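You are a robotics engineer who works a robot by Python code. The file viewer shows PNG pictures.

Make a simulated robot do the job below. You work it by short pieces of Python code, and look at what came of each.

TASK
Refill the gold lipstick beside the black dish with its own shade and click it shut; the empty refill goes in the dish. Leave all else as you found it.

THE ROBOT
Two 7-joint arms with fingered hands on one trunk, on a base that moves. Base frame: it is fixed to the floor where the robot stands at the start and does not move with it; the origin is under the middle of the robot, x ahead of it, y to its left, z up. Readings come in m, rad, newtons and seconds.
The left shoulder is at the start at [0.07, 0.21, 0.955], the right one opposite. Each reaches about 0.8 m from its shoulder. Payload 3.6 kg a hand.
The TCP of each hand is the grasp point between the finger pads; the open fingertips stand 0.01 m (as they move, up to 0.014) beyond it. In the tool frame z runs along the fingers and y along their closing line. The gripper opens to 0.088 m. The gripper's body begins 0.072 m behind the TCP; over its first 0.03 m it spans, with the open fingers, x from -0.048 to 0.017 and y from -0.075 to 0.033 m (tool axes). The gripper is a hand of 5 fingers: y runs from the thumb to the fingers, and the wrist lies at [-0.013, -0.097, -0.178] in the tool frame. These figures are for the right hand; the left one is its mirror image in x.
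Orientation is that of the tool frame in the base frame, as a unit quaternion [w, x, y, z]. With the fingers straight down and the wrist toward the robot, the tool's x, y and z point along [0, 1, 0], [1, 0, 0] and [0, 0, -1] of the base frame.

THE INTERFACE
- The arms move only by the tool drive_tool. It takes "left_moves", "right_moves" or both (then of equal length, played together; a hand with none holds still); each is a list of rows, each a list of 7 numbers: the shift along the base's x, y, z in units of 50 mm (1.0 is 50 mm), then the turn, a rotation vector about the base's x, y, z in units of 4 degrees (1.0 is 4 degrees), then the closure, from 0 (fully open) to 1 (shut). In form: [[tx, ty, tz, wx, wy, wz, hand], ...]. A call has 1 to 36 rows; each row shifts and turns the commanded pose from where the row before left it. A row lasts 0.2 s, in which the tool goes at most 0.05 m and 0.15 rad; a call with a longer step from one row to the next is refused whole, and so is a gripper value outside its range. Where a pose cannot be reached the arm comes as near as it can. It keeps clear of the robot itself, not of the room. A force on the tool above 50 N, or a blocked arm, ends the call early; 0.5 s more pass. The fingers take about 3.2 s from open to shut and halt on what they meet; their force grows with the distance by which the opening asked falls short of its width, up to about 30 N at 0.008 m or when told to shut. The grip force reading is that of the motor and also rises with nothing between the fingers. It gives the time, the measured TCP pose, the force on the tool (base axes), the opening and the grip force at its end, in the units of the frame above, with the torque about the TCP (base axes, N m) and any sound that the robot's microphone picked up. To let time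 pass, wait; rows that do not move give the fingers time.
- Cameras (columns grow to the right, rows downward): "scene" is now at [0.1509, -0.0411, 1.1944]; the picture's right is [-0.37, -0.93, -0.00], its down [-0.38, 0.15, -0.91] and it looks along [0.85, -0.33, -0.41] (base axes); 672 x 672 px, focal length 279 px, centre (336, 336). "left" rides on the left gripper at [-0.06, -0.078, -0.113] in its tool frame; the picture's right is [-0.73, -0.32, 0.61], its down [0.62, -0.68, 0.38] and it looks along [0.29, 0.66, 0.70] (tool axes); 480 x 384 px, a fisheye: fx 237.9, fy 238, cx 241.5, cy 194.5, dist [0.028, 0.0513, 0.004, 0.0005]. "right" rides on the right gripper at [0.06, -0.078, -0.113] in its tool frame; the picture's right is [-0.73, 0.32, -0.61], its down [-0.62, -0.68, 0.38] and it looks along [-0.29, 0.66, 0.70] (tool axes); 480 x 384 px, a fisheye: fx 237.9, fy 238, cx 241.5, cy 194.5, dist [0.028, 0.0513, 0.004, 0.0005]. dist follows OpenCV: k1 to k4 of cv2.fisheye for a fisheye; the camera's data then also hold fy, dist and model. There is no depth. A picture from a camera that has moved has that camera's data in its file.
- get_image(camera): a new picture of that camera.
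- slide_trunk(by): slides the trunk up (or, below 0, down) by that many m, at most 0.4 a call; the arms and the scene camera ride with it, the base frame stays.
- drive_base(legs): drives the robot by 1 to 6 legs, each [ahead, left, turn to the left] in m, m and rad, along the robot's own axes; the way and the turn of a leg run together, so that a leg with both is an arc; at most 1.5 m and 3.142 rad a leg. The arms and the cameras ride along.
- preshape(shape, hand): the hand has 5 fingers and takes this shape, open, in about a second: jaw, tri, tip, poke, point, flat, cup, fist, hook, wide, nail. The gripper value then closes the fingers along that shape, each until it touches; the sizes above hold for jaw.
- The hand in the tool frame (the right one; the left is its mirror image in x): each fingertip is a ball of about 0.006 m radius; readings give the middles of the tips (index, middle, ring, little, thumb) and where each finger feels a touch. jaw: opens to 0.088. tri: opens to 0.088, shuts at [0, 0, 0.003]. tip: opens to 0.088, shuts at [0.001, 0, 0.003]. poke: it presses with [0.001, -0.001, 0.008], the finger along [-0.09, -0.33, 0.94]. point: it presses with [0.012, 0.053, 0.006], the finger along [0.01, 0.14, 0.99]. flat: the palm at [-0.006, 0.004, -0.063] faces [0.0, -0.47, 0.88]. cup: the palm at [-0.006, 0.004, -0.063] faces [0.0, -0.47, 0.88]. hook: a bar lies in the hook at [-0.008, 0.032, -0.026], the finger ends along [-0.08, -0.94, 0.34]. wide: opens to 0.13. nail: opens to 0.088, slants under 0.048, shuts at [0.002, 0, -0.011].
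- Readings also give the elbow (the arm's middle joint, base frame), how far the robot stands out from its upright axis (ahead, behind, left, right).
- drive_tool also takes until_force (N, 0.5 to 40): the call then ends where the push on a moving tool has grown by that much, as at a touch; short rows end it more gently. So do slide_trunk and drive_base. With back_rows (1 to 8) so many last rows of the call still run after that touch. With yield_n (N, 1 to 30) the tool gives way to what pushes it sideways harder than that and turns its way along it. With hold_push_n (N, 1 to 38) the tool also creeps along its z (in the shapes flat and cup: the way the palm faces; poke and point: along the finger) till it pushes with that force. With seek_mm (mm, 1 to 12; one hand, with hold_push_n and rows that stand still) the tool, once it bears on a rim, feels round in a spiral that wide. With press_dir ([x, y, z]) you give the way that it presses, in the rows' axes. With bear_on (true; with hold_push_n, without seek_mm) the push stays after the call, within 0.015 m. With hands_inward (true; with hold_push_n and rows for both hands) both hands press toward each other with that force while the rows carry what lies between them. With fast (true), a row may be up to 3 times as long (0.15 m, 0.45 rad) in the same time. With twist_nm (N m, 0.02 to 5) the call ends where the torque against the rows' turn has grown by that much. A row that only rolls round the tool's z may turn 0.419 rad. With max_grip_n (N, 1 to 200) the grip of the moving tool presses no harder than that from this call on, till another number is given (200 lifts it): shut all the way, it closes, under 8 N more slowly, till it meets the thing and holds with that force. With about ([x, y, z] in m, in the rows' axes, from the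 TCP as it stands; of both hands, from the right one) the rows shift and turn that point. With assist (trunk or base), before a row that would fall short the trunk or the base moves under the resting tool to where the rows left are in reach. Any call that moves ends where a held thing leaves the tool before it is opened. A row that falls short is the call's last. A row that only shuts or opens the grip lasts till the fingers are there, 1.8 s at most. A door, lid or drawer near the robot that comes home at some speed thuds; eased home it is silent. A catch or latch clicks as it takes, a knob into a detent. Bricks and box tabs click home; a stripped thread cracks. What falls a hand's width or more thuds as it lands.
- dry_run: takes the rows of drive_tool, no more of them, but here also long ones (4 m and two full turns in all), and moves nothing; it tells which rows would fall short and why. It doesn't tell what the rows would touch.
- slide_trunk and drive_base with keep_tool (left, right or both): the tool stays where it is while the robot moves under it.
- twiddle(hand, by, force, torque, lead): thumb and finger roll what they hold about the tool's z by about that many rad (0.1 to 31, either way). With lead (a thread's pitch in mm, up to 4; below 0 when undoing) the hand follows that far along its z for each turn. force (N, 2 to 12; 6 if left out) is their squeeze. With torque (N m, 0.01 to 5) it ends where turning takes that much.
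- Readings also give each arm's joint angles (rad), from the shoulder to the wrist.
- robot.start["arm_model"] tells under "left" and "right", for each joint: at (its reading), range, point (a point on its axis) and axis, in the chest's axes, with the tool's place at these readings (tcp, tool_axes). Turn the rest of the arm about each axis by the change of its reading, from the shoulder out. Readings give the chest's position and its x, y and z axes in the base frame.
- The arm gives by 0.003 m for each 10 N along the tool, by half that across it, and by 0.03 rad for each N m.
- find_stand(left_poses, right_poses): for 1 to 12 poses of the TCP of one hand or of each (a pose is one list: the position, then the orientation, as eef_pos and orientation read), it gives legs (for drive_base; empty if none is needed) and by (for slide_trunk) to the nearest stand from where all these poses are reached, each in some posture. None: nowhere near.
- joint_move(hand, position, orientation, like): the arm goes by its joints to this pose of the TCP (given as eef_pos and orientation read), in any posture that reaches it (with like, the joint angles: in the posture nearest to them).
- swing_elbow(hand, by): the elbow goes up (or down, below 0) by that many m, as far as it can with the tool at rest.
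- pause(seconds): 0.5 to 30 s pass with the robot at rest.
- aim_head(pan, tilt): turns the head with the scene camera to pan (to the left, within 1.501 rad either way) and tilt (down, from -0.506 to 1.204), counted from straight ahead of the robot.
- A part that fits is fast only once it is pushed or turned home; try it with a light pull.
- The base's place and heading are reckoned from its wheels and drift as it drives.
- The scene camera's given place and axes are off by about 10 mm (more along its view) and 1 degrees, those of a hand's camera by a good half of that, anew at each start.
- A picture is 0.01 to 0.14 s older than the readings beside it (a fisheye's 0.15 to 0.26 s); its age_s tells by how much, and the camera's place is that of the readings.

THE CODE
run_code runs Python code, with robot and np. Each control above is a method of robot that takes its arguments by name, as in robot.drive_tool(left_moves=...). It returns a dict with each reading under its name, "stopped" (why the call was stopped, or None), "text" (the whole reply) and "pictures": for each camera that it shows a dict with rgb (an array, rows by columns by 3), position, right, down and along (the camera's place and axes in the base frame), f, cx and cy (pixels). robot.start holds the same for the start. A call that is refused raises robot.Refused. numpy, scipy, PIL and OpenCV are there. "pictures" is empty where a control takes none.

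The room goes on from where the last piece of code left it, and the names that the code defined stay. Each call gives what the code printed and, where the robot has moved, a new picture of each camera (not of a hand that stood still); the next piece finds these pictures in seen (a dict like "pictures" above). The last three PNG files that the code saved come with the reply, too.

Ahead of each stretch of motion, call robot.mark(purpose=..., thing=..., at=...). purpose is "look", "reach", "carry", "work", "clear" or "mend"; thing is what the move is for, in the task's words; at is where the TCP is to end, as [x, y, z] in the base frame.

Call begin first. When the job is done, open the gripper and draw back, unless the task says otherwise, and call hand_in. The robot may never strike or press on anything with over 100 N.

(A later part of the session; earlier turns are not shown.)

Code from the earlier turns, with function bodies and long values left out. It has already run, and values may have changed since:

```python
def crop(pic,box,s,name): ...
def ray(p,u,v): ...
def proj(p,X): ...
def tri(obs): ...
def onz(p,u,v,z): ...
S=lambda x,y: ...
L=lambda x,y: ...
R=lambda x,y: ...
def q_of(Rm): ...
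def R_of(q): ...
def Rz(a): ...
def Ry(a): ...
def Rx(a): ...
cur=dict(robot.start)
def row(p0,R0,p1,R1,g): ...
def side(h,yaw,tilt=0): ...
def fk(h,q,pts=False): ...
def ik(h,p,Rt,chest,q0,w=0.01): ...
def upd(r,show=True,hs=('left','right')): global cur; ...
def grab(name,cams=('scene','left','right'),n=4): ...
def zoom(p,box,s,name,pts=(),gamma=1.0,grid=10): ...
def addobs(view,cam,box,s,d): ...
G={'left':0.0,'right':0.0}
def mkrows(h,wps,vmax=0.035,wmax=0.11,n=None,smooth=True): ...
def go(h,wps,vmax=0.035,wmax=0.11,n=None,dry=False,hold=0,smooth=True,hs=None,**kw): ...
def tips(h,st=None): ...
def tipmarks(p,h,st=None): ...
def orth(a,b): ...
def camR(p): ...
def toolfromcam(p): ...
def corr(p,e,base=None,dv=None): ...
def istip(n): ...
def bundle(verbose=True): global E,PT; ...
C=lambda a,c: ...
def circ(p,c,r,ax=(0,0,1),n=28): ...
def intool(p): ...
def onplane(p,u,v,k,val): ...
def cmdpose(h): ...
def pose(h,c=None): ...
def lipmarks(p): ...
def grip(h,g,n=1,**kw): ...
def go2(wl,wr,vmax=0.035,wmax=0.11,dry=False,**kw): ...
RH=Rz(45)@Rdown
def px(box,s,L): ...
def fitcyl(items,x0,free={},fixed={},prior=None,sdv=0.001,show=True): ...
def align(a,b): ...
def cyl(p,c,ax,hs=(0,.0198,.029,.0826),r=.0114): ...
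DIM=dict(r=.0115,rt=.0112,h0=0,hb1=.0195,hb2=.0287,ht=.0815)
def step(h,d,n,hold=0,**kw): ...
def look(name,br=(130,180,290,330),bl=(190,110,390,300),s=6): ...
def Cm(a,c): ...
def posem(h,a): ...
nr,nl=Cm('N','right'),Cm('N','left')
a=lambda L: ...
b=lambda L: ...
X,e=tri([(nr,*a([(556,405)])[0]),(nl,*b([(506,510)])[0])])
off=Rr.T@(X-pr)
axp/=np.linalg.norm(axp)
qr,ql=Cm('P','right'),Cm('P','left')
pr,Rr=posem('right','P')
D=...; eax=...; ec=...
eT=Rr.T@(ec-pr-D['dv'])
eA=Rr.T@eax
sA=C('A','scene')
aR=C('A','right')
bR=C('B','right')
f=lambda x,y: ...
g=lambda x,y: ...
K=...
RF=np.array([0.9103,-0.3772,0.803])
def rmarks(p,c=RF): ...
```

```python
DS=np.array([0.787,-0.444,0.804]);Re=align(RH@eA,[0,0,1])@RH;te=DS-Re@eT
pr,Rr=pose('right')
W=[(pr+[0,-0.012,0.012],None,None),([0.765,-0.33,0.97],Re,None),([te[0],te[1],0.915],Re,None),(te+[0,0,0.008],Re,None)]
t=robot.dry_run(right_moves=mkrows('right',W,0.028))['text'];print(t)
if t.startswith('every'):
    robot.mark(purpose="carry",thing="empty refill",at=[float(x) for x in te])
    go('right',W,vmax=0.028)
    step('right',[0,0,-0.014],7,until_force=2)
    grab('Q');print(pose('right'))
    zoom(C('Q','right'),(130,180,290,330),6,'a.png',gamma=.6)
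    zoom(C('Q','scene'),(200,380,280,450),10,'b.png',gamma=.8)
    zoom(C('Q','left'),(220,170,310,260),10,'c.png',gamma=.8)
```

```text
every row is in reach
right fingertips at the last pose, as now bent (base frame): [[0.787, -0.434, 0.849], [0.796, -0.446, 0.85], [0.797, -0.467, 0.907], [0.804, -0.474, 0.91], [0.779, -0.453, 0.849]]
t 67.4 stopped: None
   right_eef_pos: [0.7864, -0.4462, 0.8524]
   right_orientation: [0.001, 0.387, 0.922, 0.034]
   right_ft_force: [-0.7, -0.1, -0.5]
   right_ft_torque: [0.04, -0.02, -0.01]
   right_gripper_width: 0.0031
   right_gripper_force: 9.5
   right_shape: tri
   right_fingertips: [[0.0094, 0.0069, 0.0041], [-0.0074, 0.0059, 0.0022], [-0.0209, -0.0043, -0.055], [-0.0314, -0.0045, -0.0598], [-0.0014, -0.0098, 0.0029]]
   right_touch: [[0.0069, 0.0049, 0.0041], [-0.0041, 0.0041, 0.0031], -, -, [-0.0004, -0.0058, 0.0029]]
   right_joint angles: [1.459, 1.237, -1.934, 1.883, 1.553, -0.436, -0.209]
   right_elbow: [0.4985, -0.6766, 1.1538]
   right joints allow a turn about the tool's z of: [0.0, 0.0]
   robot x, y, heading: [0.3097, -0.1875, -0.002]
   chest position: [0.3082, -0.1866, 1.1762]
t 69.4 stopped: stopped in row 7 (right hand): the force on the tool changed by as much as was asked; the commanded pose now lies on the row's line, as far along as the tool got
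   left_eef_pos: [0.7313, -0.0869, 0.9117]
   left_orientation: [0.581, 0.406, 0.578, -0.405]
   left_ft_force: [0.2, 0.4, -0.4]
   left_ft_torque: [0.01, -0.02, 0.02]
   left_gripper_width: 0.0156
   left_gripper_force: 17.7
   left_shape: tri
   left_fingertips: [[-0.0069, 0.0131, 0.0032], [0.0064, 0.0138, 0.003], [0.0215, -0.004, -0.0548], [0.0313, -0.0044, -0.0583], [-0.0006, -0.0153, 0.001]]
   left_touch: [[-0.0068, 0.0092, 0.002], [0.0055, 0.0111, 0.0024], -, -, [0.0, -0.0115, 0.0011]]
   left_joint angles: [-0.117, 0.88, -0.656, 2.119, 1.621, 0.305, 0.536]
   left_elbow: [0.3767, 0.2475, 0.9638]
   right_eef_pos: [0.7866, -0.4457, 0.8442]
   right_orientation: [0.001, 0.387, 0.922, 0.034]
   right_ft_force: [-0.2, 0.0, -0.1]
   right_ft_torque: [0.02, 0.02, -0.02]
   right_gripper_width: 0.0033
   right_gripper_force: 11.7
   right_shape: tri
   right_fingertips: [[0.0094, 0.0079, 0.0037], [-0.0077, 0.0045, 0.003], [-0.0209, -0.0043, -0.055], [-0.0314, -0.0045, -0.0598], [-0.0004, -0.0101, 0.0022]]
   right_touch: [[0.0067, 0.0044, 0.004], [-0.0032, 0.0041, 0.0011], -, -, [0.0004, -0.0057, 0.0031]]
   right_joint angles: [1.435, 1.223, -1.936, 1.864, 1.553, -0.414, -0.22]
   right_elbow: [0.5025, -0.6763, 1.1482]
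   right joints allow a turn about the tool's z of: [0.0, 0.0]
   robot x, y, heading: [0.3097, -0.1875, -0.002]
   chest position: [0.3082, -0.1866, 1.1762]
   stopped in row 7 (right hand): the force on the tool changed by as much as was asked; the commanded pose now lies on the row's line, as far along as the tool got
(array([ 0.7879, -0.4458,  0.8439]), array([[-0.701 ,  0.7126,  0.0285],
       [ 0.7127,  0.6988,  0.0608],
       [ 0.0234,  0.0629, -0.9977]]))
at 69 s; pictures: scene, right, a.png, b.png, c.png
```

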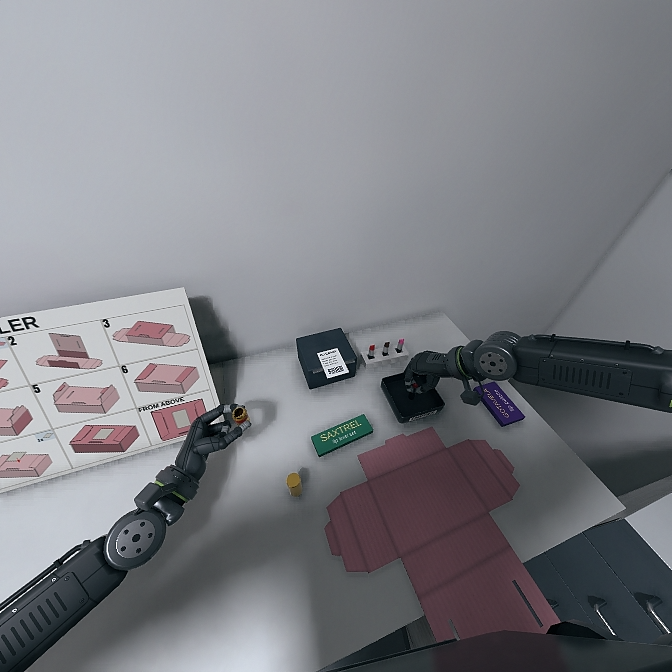

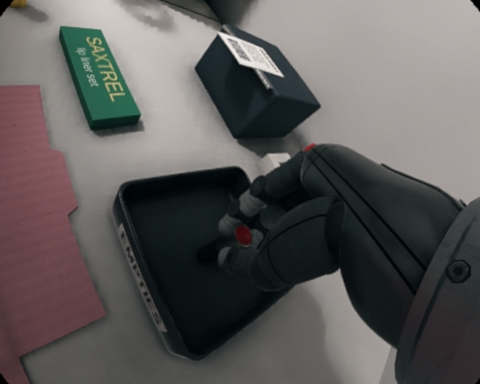

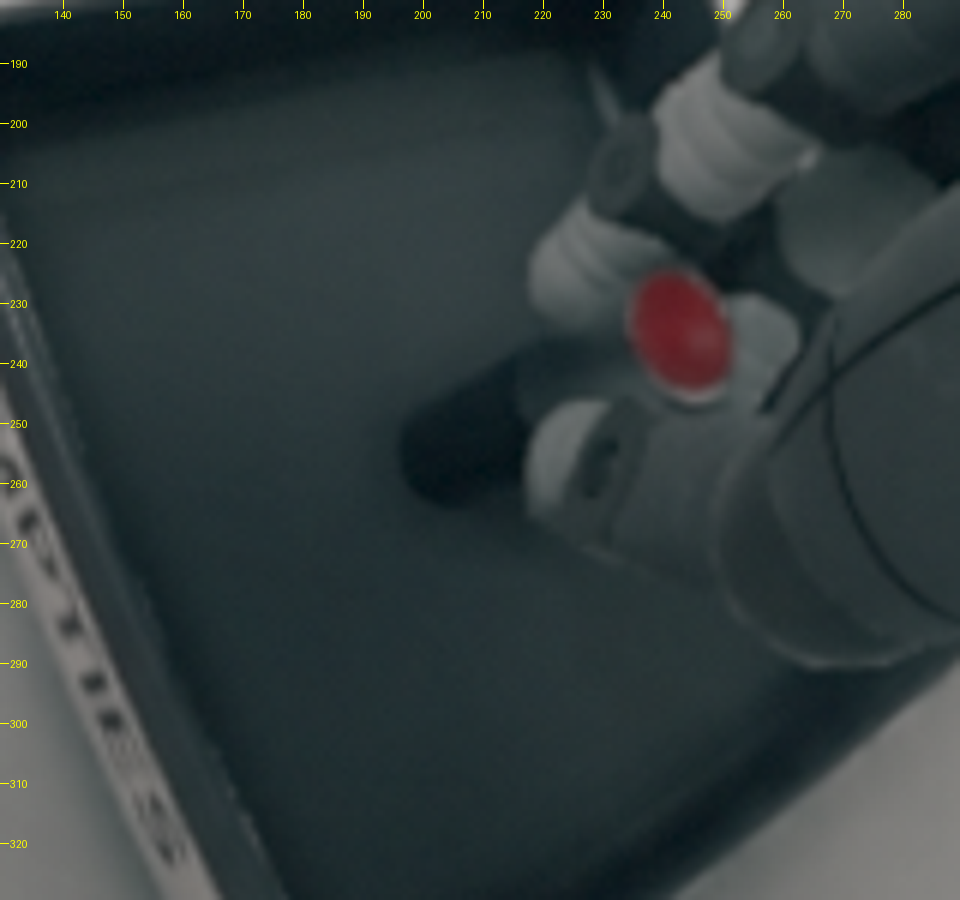

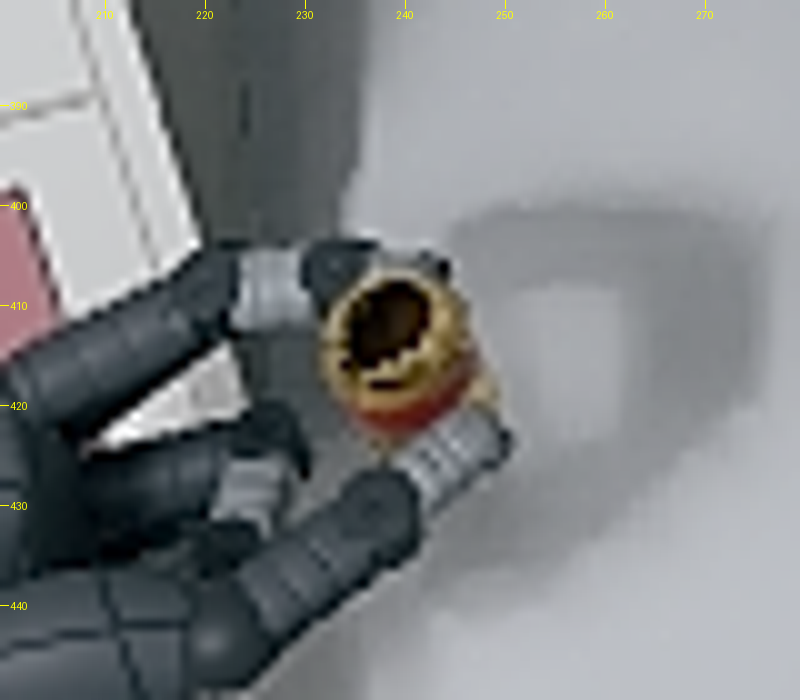

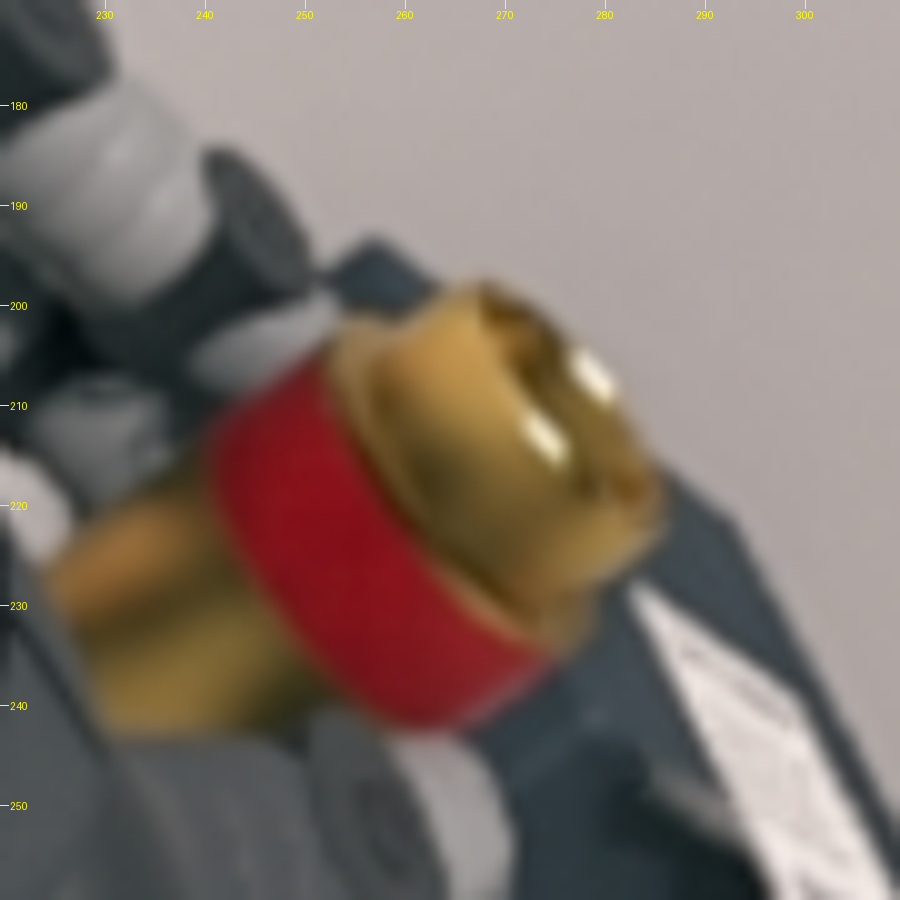

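```python
robot.mark(purpose="clear",thing="empty refill",at=[0.788,-0.446,0.875])
r=robot.drive_tool(right_moves=[[0,0,0,0,0,0,0.68]]);G['right']=0.68;upd(r,hs=('right',))
grab('R0',n=2);zoom(C('R0','right'),(130,180,290,330),5,'c.png',gamma=.6)
pr,Rr=pose('right')
robot.mark(purpose="reach",thing="red refill",at=[0.910,-0.377,0.843])
go('right',[(pr+[0,0,.025],None,None),(pr+[0.004,0.002,.055],RH,None),([0.89,-0.388,0.905],RH,None),([0.910,-0.377,0.886],RH,None)],vmax=0.017)
grab('R');print(pose('right'))
zoom(C('R','right'),(150,190,290,330),7,'a.png',rmarks(Cm('R','right')),gamma=.8)
zoom(C('R','scene'),(345,300,455,430),8,'b.png',gamma=.8)
```

```text
t 71.2 stopped: None
   right_eef_pos: [0.7865, -0.4456, 0.8444]
   right_orientation: [0.001, 0.387, 0.922, 0.034]
   right_ft_force: [-0.1, 0.3, 0.2]
   right_mean force: [0.18, 0.04, -0.14]
   right_ft_torque: [0.01, 0.01, -0.01]
   right_gripper_width: 0.028
   right_gripper_force: 0.0
   right_shape: tri
   right_fingertips: [[0.0082, 0.0201, 0.0031], [-0.0068, 0.0197, 0.003], [-0.0213, -0.0059, -0.0473], [-0.0311, -0.0067, -0.0514], [0.0, -0.0212, 0.0023]]
   right_joint angles: [1.435, 1.223, -1.936, 1.864, 1.552, -0.414, -0.22]
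   right_elbow: [0.5025, -0.6763, 1.1482]
   right joints allow a turn about the tool's z of: [0.0, 0.0]
   robot x, y, heading: [0.3097, -0.1875, -0.002]
   chest position: [0.3082, -0.1866, 1.1762]
t 74.6 stopped: None
   right_eef_pos: [0.9092, -0.3757, 0.8842]
   right_orientation: [-0.001, 0.382, 0.924, 0.002]
   right_ft_force: [-0.1, -0.5, 0.8]
   right_ft_torque: [-0.01, -0.03, 0.0]
   right_gripper_width: 0.028
   right_gripper_force: 0.0
   right_shape: tri
   right_fingertips: [[0.0082, 0.0201, 0.0031], [-0.0068, 0.0197, 0.003], [-0.0213, -0.0059, -0.0473], [-0.0317, -0.0073, -0.0526], [0.0, -0.0212, 0.0023]]
   right_joint angles: [1.492, 0.803, -1.806, 1.442, 1.698, -0.635, -0.23]
   right_elbow: [0.6082, -0.5966, 1.149]
   right joints allow a turn about the tool's z of: [0.175, -1.047]
   robot x, y, heading: [0.3097, -0.1875, -0.002]
   chest position: [0.3094, -0.1858, 1.1747]
(array([ 0.9092, -0.3758,  0.8848]), array([[-0.7073,  0.7069, -0.0008],
       [ 0.7069,  0.7073,  0.0037],
       [ 0.0031,  0.002 , -1.    ]]))
at 75 s; pictures: scene, right, c.png, a.png, b.png
```

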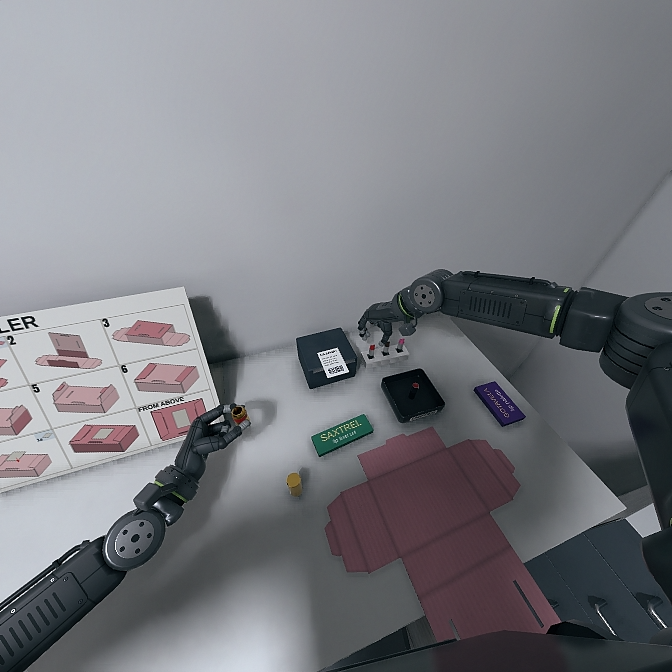

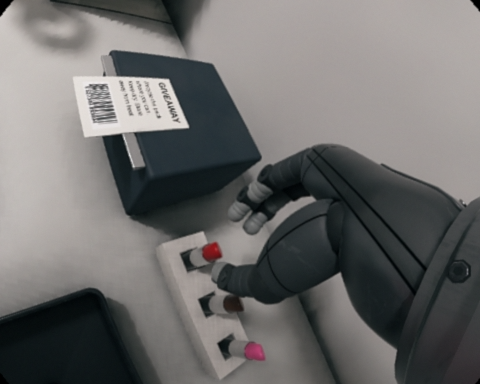

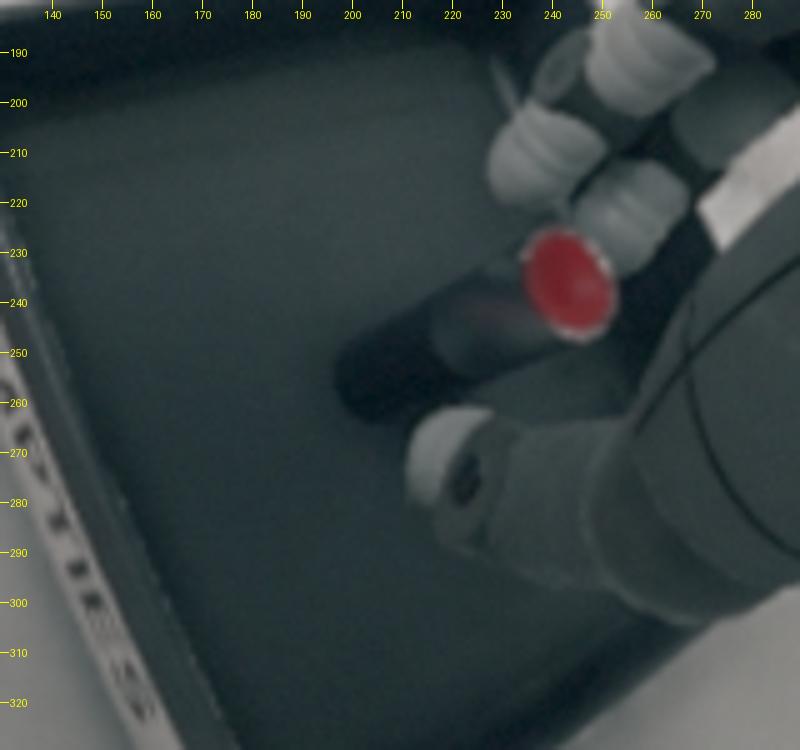

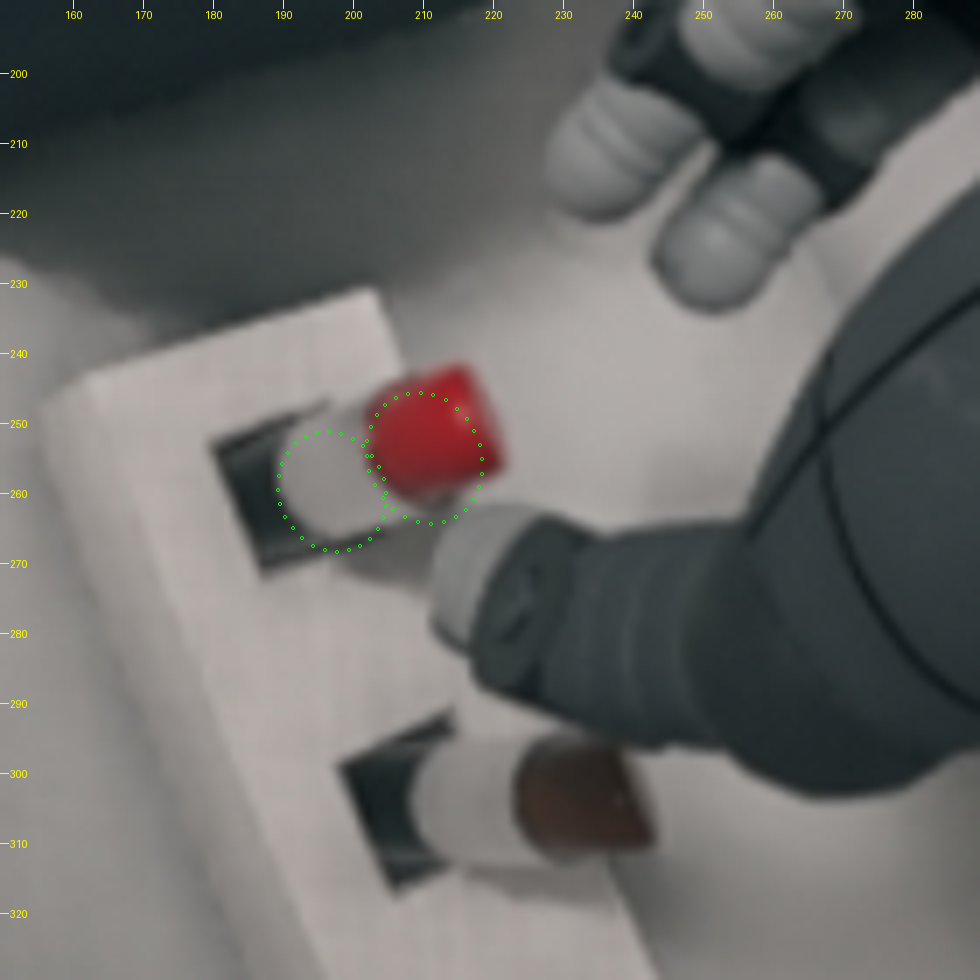

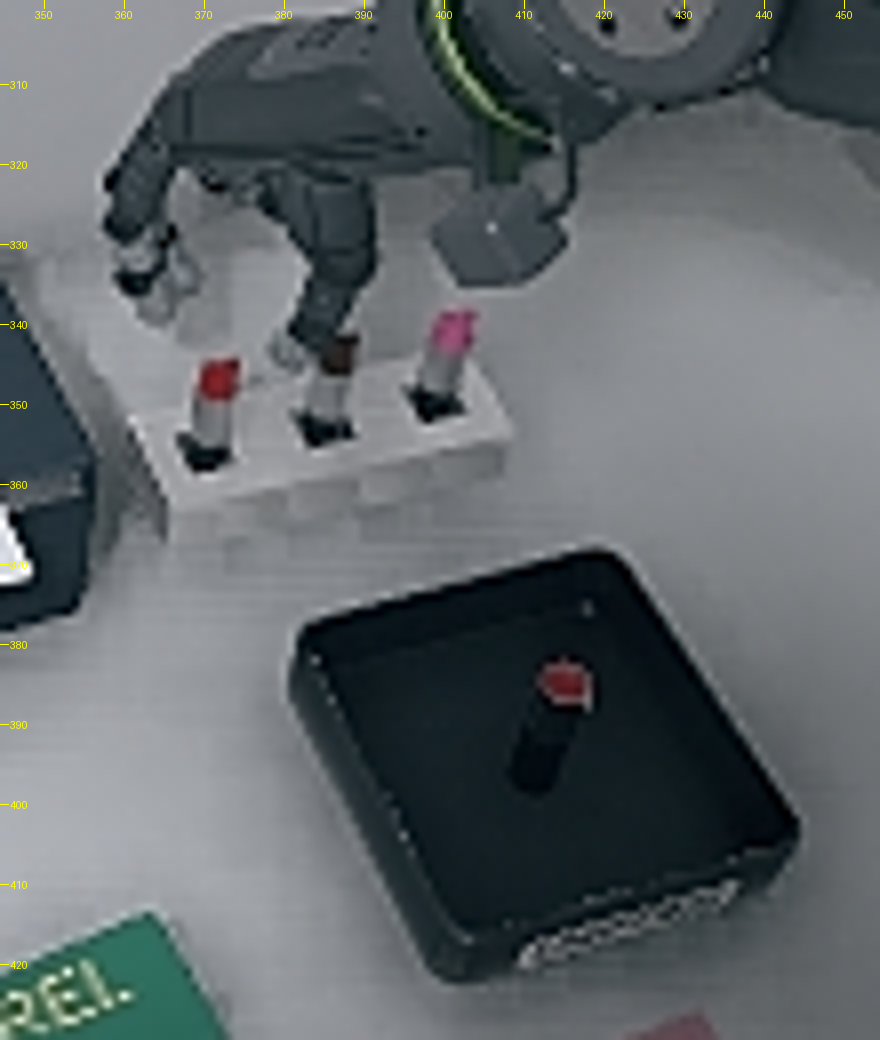

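```python
addobs('R','right',(150,190),7,dict(rk1=(375,286),rk2=(84,374),h1a=(206,443),h1b=(261,580),h1d=(333,399),h2a=(334,767),h2b=(396,901),h2d=(454,704),R0=(602,165),R1=(712,259)))
addobs('N','left',(220,100),6,dict(R0=(490,258),R4=(776,601),slvN=(506,510)))
addobs('N','right',(130,180),6,dict(R0=(640,202),R1=(736,277),slvN=(556,405),L4=(318,564)))
bundle(False);print([PT[k] for k in('h1a','h1b','h1c','h1d')])
rr=C('R','right');pr,Rr=pose('right');a=lambda L:px((150,190),7,L)
print('hole',onz(rr,*a([(297,489.5)])[0],0.8222));X1=onz(rr,*a([(333,482)])[0],0.8313);X2=onz(rr,*a([(423,445)])[0],0.8515);print(X1,X2)
tg=np.r_[(X1[:2]+X2[:2])/2,0.8432]
print(tg)
if np.linalg.norm(tg[:2]-[0.910,-0.377])<0.003:
    go('right',[([tg[0],tg[1],0.876],RH,None),(tg,RH,None)],vmax=0.006,until_force=3)
    grab('T');print(pose('right'))
    zoom(C('T','right'),(150,190,290,330),7,'a.png',gamma=.8)
    zoom(C('T','left'),(280,220,380,320),9,'b.png',gamma=.8)
    zoom(C('R0','right'),(150,190,290,330),7,'c.png',gamma=.6)
```

```text
scene [-0.     -0.001   0.014   0.0122  0.02   -0.0042] sd [0.0023 0.0019 0.0011 0.0027 0.0033 0.0023]
left [-0.0057  0.0022 -0.0004 -0.0087  0.0074  0.0022] sd [0.0005 0.0005 0.0008 0.0016 0.002  0.0023]
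right [ 0.0039 -0.0027  0.0042 -0.0061 -0.0069 -0.0005] sd [0.0004 0.0003 0.0006 0.0013 0.0019 0.0014]
base [-0.0061  0.0065 -0.0054] cost 115.88808331187639 445
  res A scene L0 [0.7378 1.1563]
  res A right R1 [-0.448  -1.5271]
  res A right R4 [ 1.0814 -1.3477]
  res A left L0 [0.4119 1.8333]
  res A left L1 [0.7444 0.668 ]
  res B right R1 [ 1.1134 -0.0768]
  res B right R4 [0.9872 0.5621]
  res B right rk2 [ 0.5653 -1.1193]
  res C right R0 [-0.2839 -1.1995]
  res C right R1 [ 1.0467 -0.3835]
  res C right R4 [0.3854 1.4849]
  res D right R0 [-0.4229 -1.1711]
  res D right R1 [1.3849 0.8501]
  res D right R4 [0.3963 1.5142]
  res H right L0 [-2.3334  0.6835]
  res H right L1 [-1.7999  1.4774]
  res H right L4 [-0.6799  1.4167]
  res H left L1 [-0.0389  1.3084]
  res H left L4 [-1.292   1.4661]
  res H left R4 [ 0.2722 -1.1858]
  res N left R0 [-1.5788 -1.3706]
  res N left R4 [-0.1478 -1.0131]
  res N right R0 [-0.07   -1.0416]
  res N right R1 [1.2968 0.8965]
  res N right L4 [-4.2827  0.698 ]
[array([ 0.8998, -0.3693,  0.8221]), array([ 0.9019, -0.3859,  0.823 ]), array([ 0.9192, -0.3839,  0.8231]), array([ 0.9172, -0.3668,  0.8222])]
hole [ 0.9092 -0.3755  0.8222]
[ 0.9092 -0.3762  0.8313] [ 0.9094 -0.3758  0.8515]
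[ 0.9093 -0.376   0.8432]
t 77.0 stopped: None
   right_eef_pos: [0.9079, -0.3762, 0.8446]
   right_orientation: [-0.002, 0.383, 0.924, 0.002]
   right_ft_force: [0.2, 0.0, 0.2]
   right_ft_torque: [0.02, 0.02, -0.01]
   right_gripper_width: 0.028
   right_gripper_force: 0.1
   right_shape: tri
   right_fingertips: [[0.0082, 0.0201, 0.0031], [-0.0068, 0.0197, 0.003], [-0.0213, -0.0059, -0.0473], [-0.0317, -0.0073, -0.0526], [0.0, -0.0212, 0.0023]]
   right_joint angles: [1.412, 0.764, -1.824, 1.374, 1.707, -0.557, -0.279]
   right_elbow: [0.6127, -0.5882, 1.132]
   right joints allow a turn about the tool's z of: [0.0, -1.047]
   robot x, y, heading: [0.3097, -0.1875, -0.002]
   chest position: [0.3093, -0.1857, 1.1763]
(array([ 0.9109, -0.3758,  0.8439]), array([[-0.7072,  0.707 ,  0.0002],
       [ 0.707 ,  0.7072,  0.0052],
       [ 0.0035,  0.0039, -1.    ]]))
at 77 s; pictures: scene, right, a.png, b.png, c.png
```

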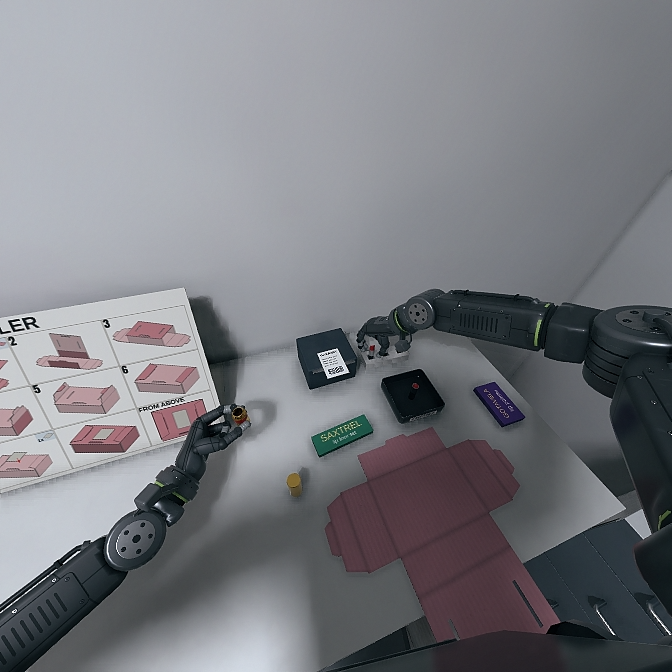

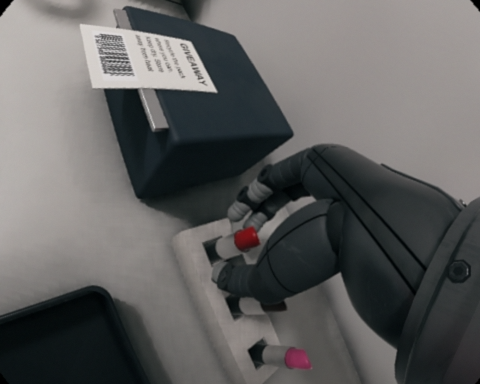

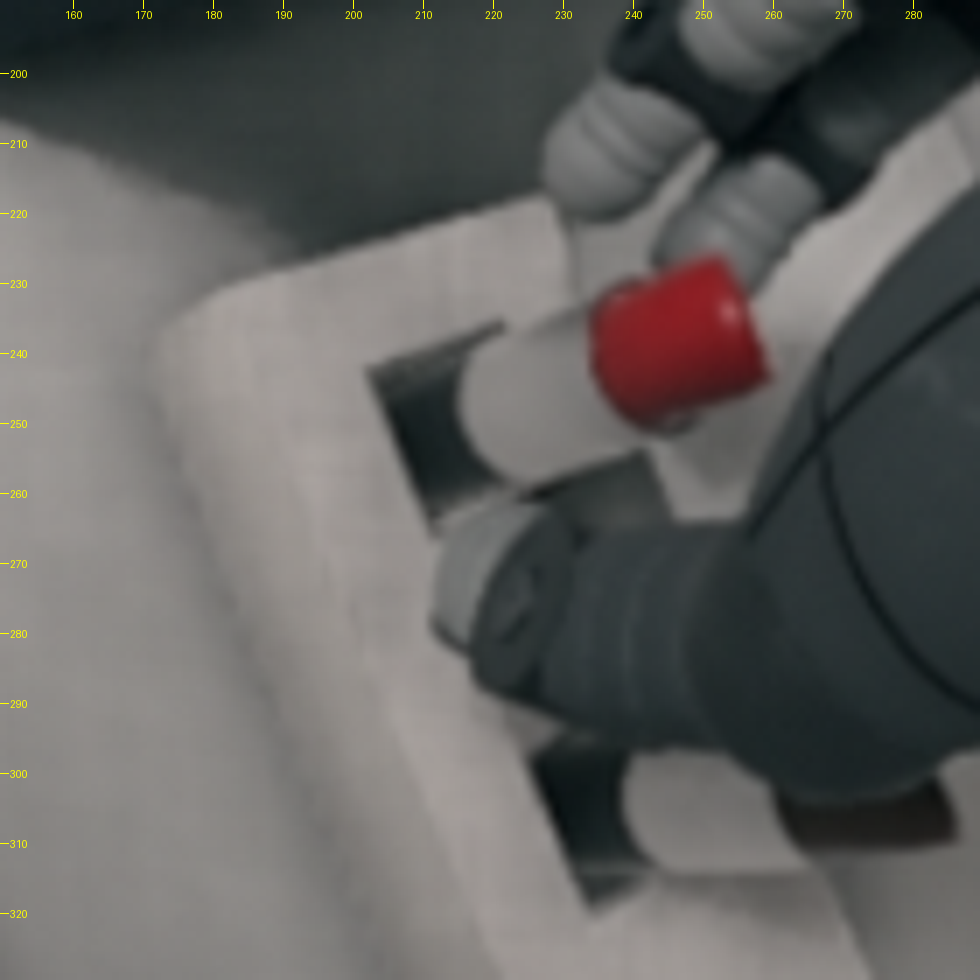

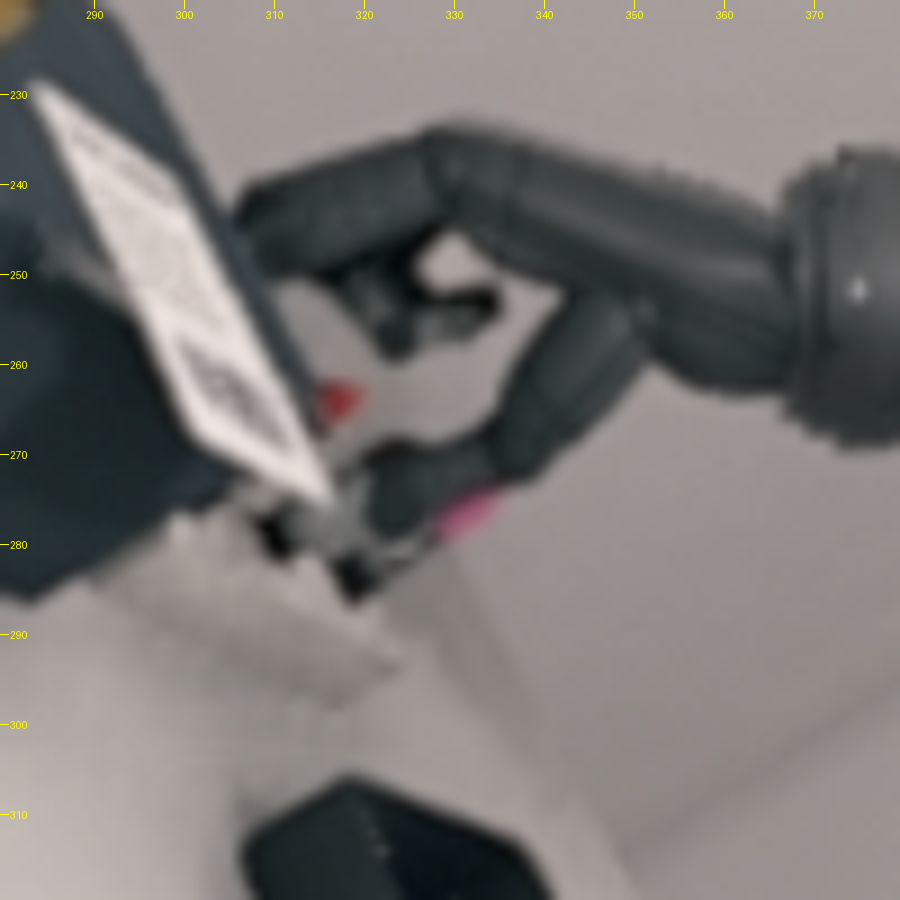

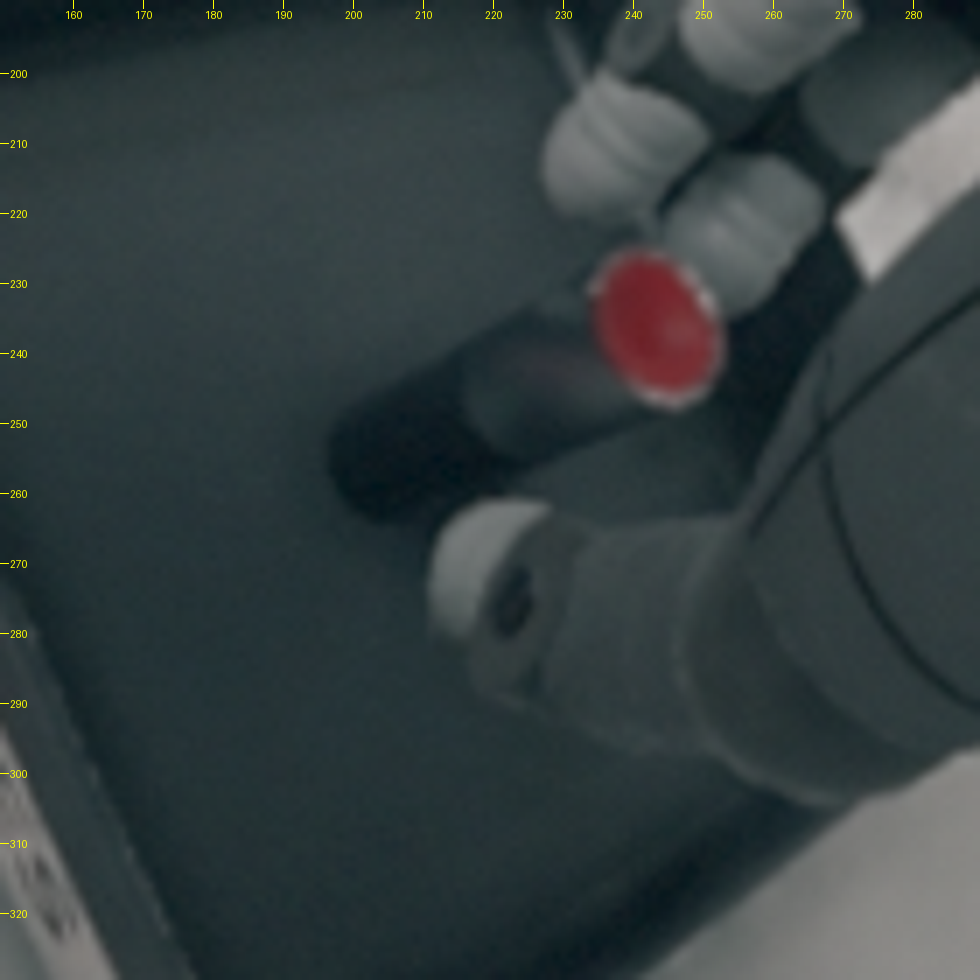

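```python
r=robot.drive_tool(right_moves=[[0,0,0,0,0,0,1]]*6,max_grip_n=8);G['right']=1.;upd(r,hs=('right',))
grab('U');print(pose('right'))
zoom(C('U','right'),(150,190,290,330),7,'a.png',gamma=.8)
zoom(C('U','left'),(280,220,380,320),9,'b.png',gamma=.8)
```

```text
t 79.8 stopped: None
   right_eef_pos: [0.908, -0.3763, 0.8446]
   right_orientation: [-0.001, 0.383, 0.924, 0.001]
   right_ft_force: [-0.7, -0.1, 0.2]
   right_mean force: [-0.2, 0.05, 0.22]
   right_ft_torque: [-0.01, -0.02, 0.0]
   right_gripper_width: 0.0064
   right_gripper_force: 8.3
   right_shape: tri
   right_fingertips: [[0.007, 0.009, 0.0039], [-0.0069, 0.0078, 0.0029], [-0.0219, -0.0029, -0.0556], [-0.0298, -0.0051, -0.0587], [-0.0003, -0.0116, 0.0016]]
   right_touch: [[0.0047, 0.0058, 0.003], [-0.0038, 0.0045, 0.0036], -, -, [-0.0002, -0.0064, 0.0025]]
   right_joint angles: [1.412, 0.764, -1.826, 1.374, 1.705, -0.557, -0.279]
   right_elbow: [0.6127, -0.5882, 1.132]
   right joints allow a turn about the tool's z of: [0.0, -1.047]
   robot x, y, heading: [0.3097, -0.1875, -0.002]
   chest position: [0.3093, -0.1857, 1.1763]
(array([ 0.9109, -0.3758,  0.8439]), array([[-0.7071,  0.7071,  0.0004],
       [ 0.7071,  0.7071,  0.0049],
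       [ 0.0031,  0.0038, -1.    ]]))
at 80 s; pictures: scene, right, a.png, b.png
```

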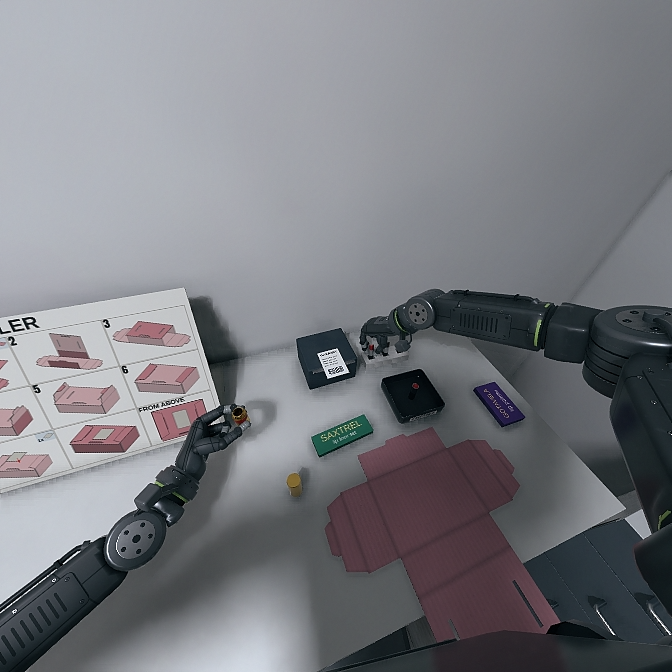

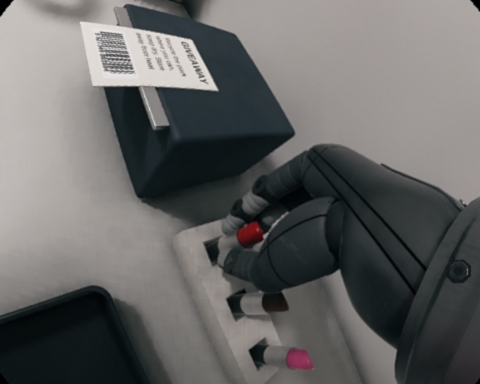

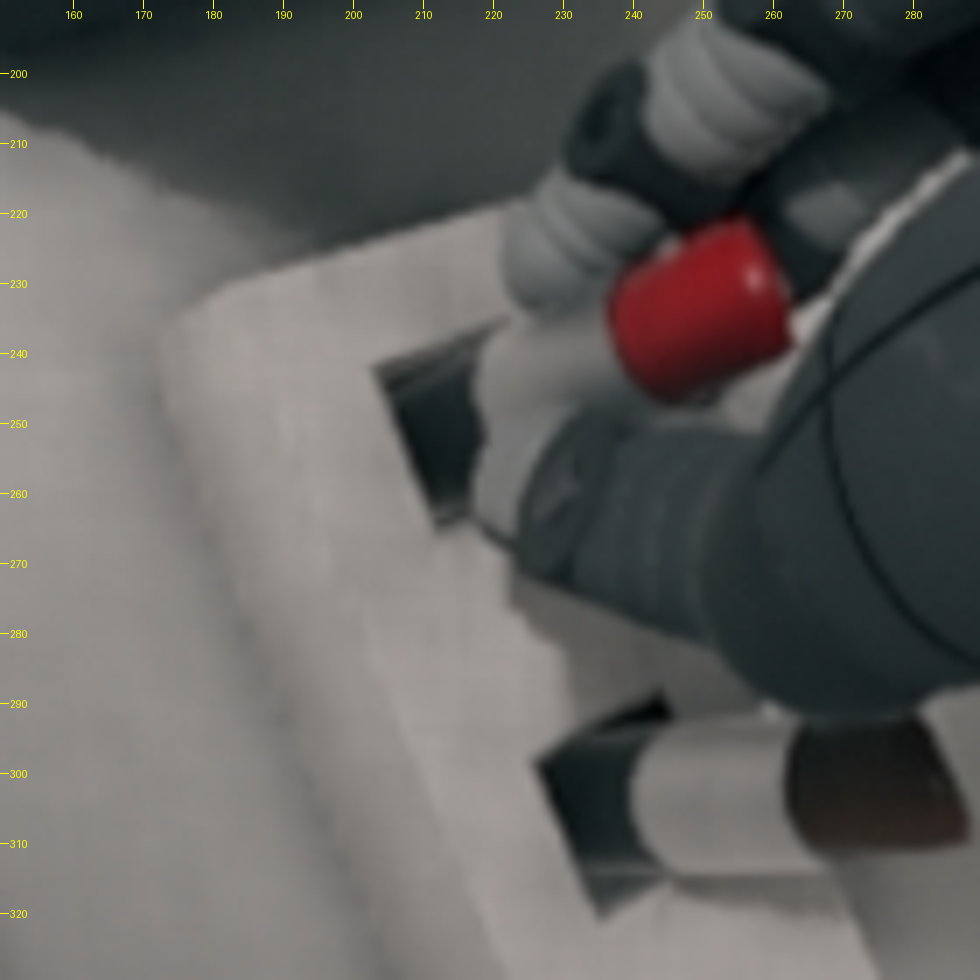

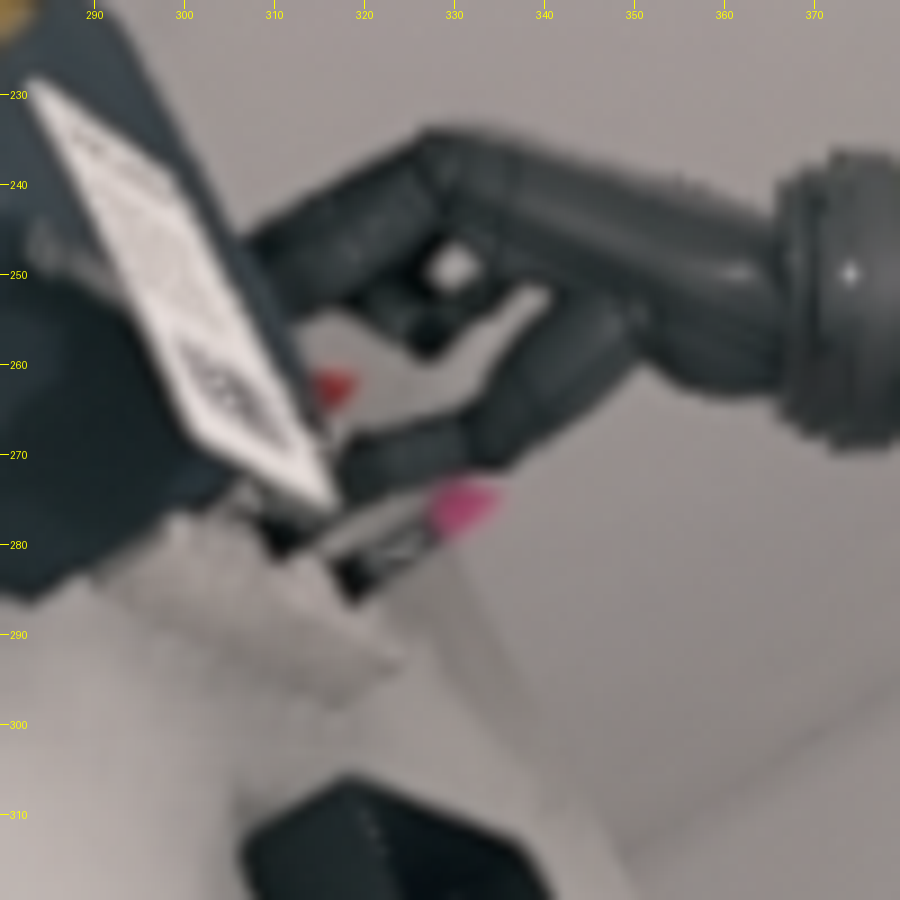

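```python
robot.mark(purpose="carry",thing="red refill",at=[0.731,-0.082,0.984])
pr,Rr=pose('right')
go('right',[(pr+[0.0005,0.0005,0.036],None,None)],vmax=0.008)
grab('V',n=2);print(pose('right'))
vr=C('V','right');zoom(vr,(130,190,290,340),6,'a.png',[proj(vr,PT[k]) for k in('rk1','rk2','h1a','h1b','h2a','h2b')],gamma=.8)
```

```text
t 81.7 stopped: None
   right_eef_pos: [0.9083, -0.3757, 0.8797]
   right_orientation: [-0.001, 0.383, 0.924, 0.001]
   right_ft_force: [0.0, 0.0, -0.9]
   right_ft_torque: [0.05, 0.02, 0.01]
   right_gripper_width: 0.0059
   right_gripper_force: 8.1
   right_shape: tri
   right_fingertips: [[0.008, 0.009, 0.0044], [-0.0069, 0.0078, 0.0029], [-0.0219, -0.0029, -0.0556], [-0.0298, -0.0051, -0.0587], [-0.0003, -0.0116, 0.0016]]
   right_touch: [[0.0048, 0.0052, 0.0026], [-0.0038, 0.0052, 0.0032], -, -, [-0.0005, -0.0062, 0.0031]]
   right_joint angles: [1.475, 0.798, -1.805, 1.435, 1.691, -0.623, -0.232]
   right_elbow: [0.6086, -0.5964, 1.1471]
   right joints allow a turn about the tool's z of: [0.0, -1.047]
   robot x, y, heading: [0.3097, -0.1875, -0.002]
   chest position: [0.3093, -0.1858, 1.1763]
(array([ 0.9088, -0.3763,  0.8805]), array([[-0.707 ,  0.7072,  0.0011],
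       [ 0.7072,  0.707 ,  0.0038],
       [ 0.0019,  0.0035, -1.    ]]))
at 82 s; pictures: scene, right, a.png
```

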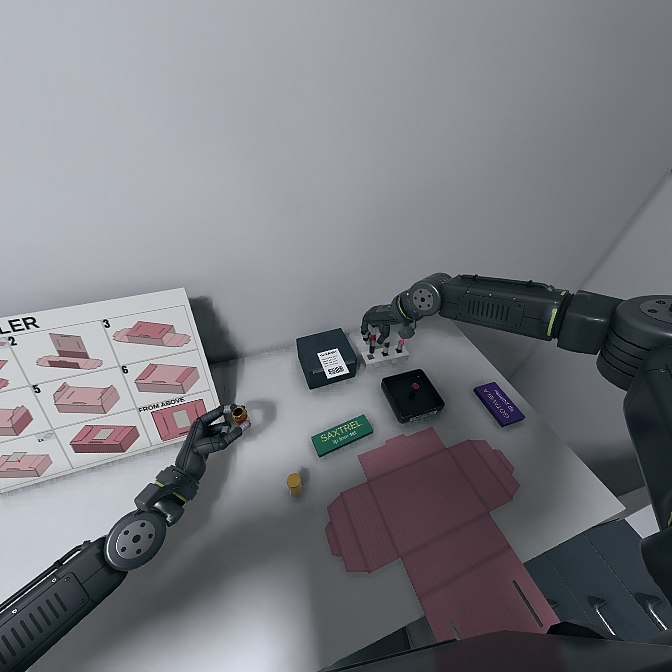

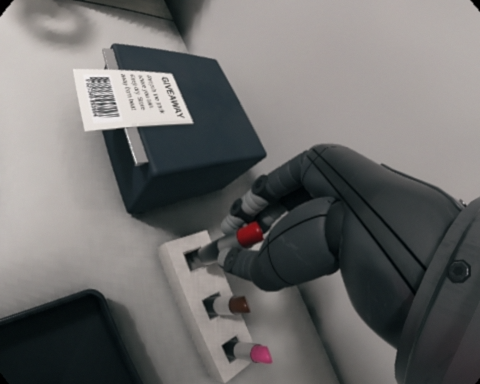

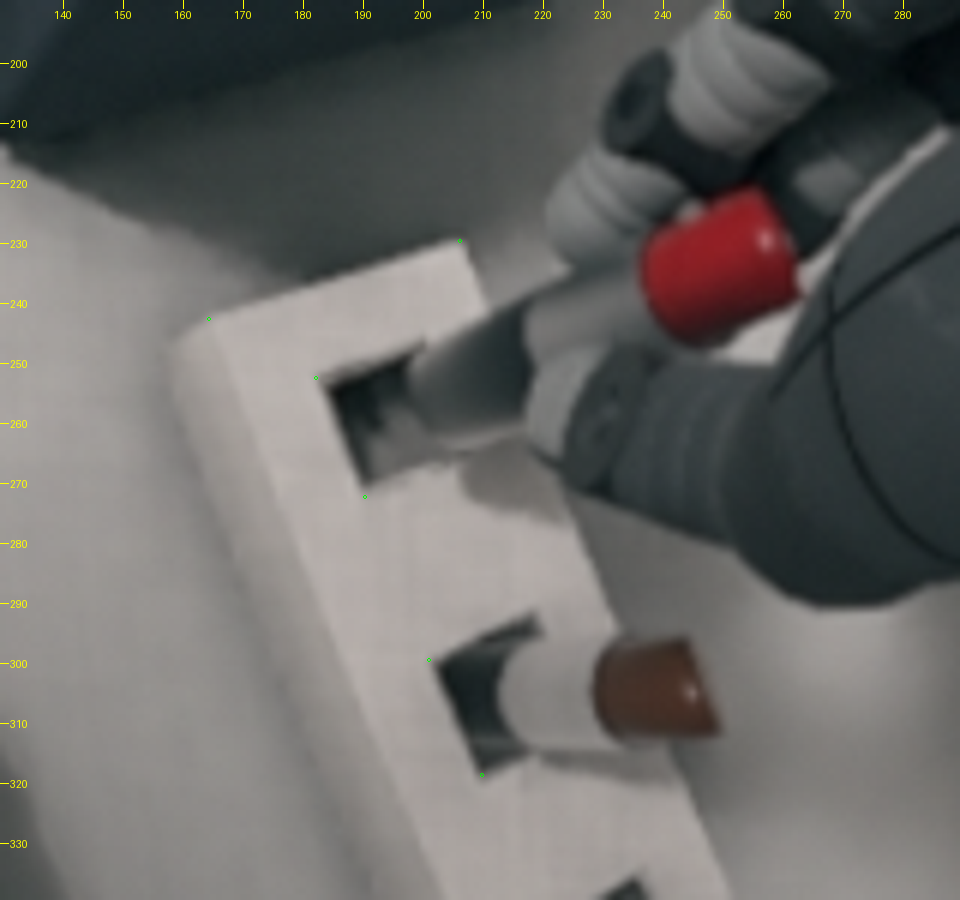

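```python
cax0=np.array([-0.025,0.03,1]);cax0/=np.linalg.norm(cax0);NK=np.array([0.7298,-0.083,0.934])
rA=np.array([0.005,0.055,-1]);rT=np.array([0.0,-0.002,0.040]);R1=align(RH@rA,cax0)@RH;t1=NK+cax0*0.009-R1@rT
pr,Rr=pose('right')
W=[(pr+[-0.008,0,0.055],None,None),([0.85,-0.32,0.975],None,None),(t1+[0.012,-0.04,0.016],R1,None),(t1+[0,0,.008],R1,None),(t1,R1,None)]
t=robot.dry_run(right_moves=mkrows('right',W,0.025))['text'];print(t)
if t.startswith('every'):
    go('right',W,vmax=0.025)
    look('W',br=(160,205,280,295),bl=(225,110,375,255),s=8)
    zoom(C('W','scene'),(210,385,270,440),14,'c.png',gamma=.8)
```

```text
every row is in reach
right fingertips at the last pose, as now bent (base frame): [[0.729, -0.07, 0.978], [0.739, -0.081, 0.98], [0.737, -0.1, 1.037], [0.744, -0.108, 1.042], [0.721, -0.09, 0.979]]
t 86.7 stopped: None
   right_eef_pos: [0.7278, -0.0818, 0.9827]
   right_orientation: [0.026, 0.38, 0.924, 0.014]
   right_ft_force: [-0.4, -0.7, -0.2]
   right_ft_torque: [0.01, 0.01, -0.02]
   right_gripper_width: 0.0076
   right_gripper_force: 7.7
   right_shape: tri
   right_fingertips: [[0.0069, 0.009, 0.004], [-0.0069, 0.0078, 0.0029], [-0.0219, -0.0029, -0.0556], [-0.0298, -0.0051, -0.0587], [-0.0005, -0.0114, 0.0024]]
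   right_touch: [[0.0045, 0.0056, 0.0034], [-0.0052, 0.0054, 0.0027], -, -, [-0.0002, -0.0068, 0.002]]
   right_joint angles: [1.719, 0.255, -1.77, 2.026, 0.958, -1.054, 1.194]
   right_elbow: [0.6775, -0.4466, 1.2138]
   right joints allow a turn about the tool's z of: [1.396, -2.094]
   robot x, y, heading: [0.3097, -0.1875, -0.002]
   chest position: [0.3109, -0.1844, 1.1748]
[ 0.7287 -0.0803  0.983 ] [ 0.7315 -0.0853  0.9101]
at 87 s; pictures: scene, right, a.png, b.png, c.png
```

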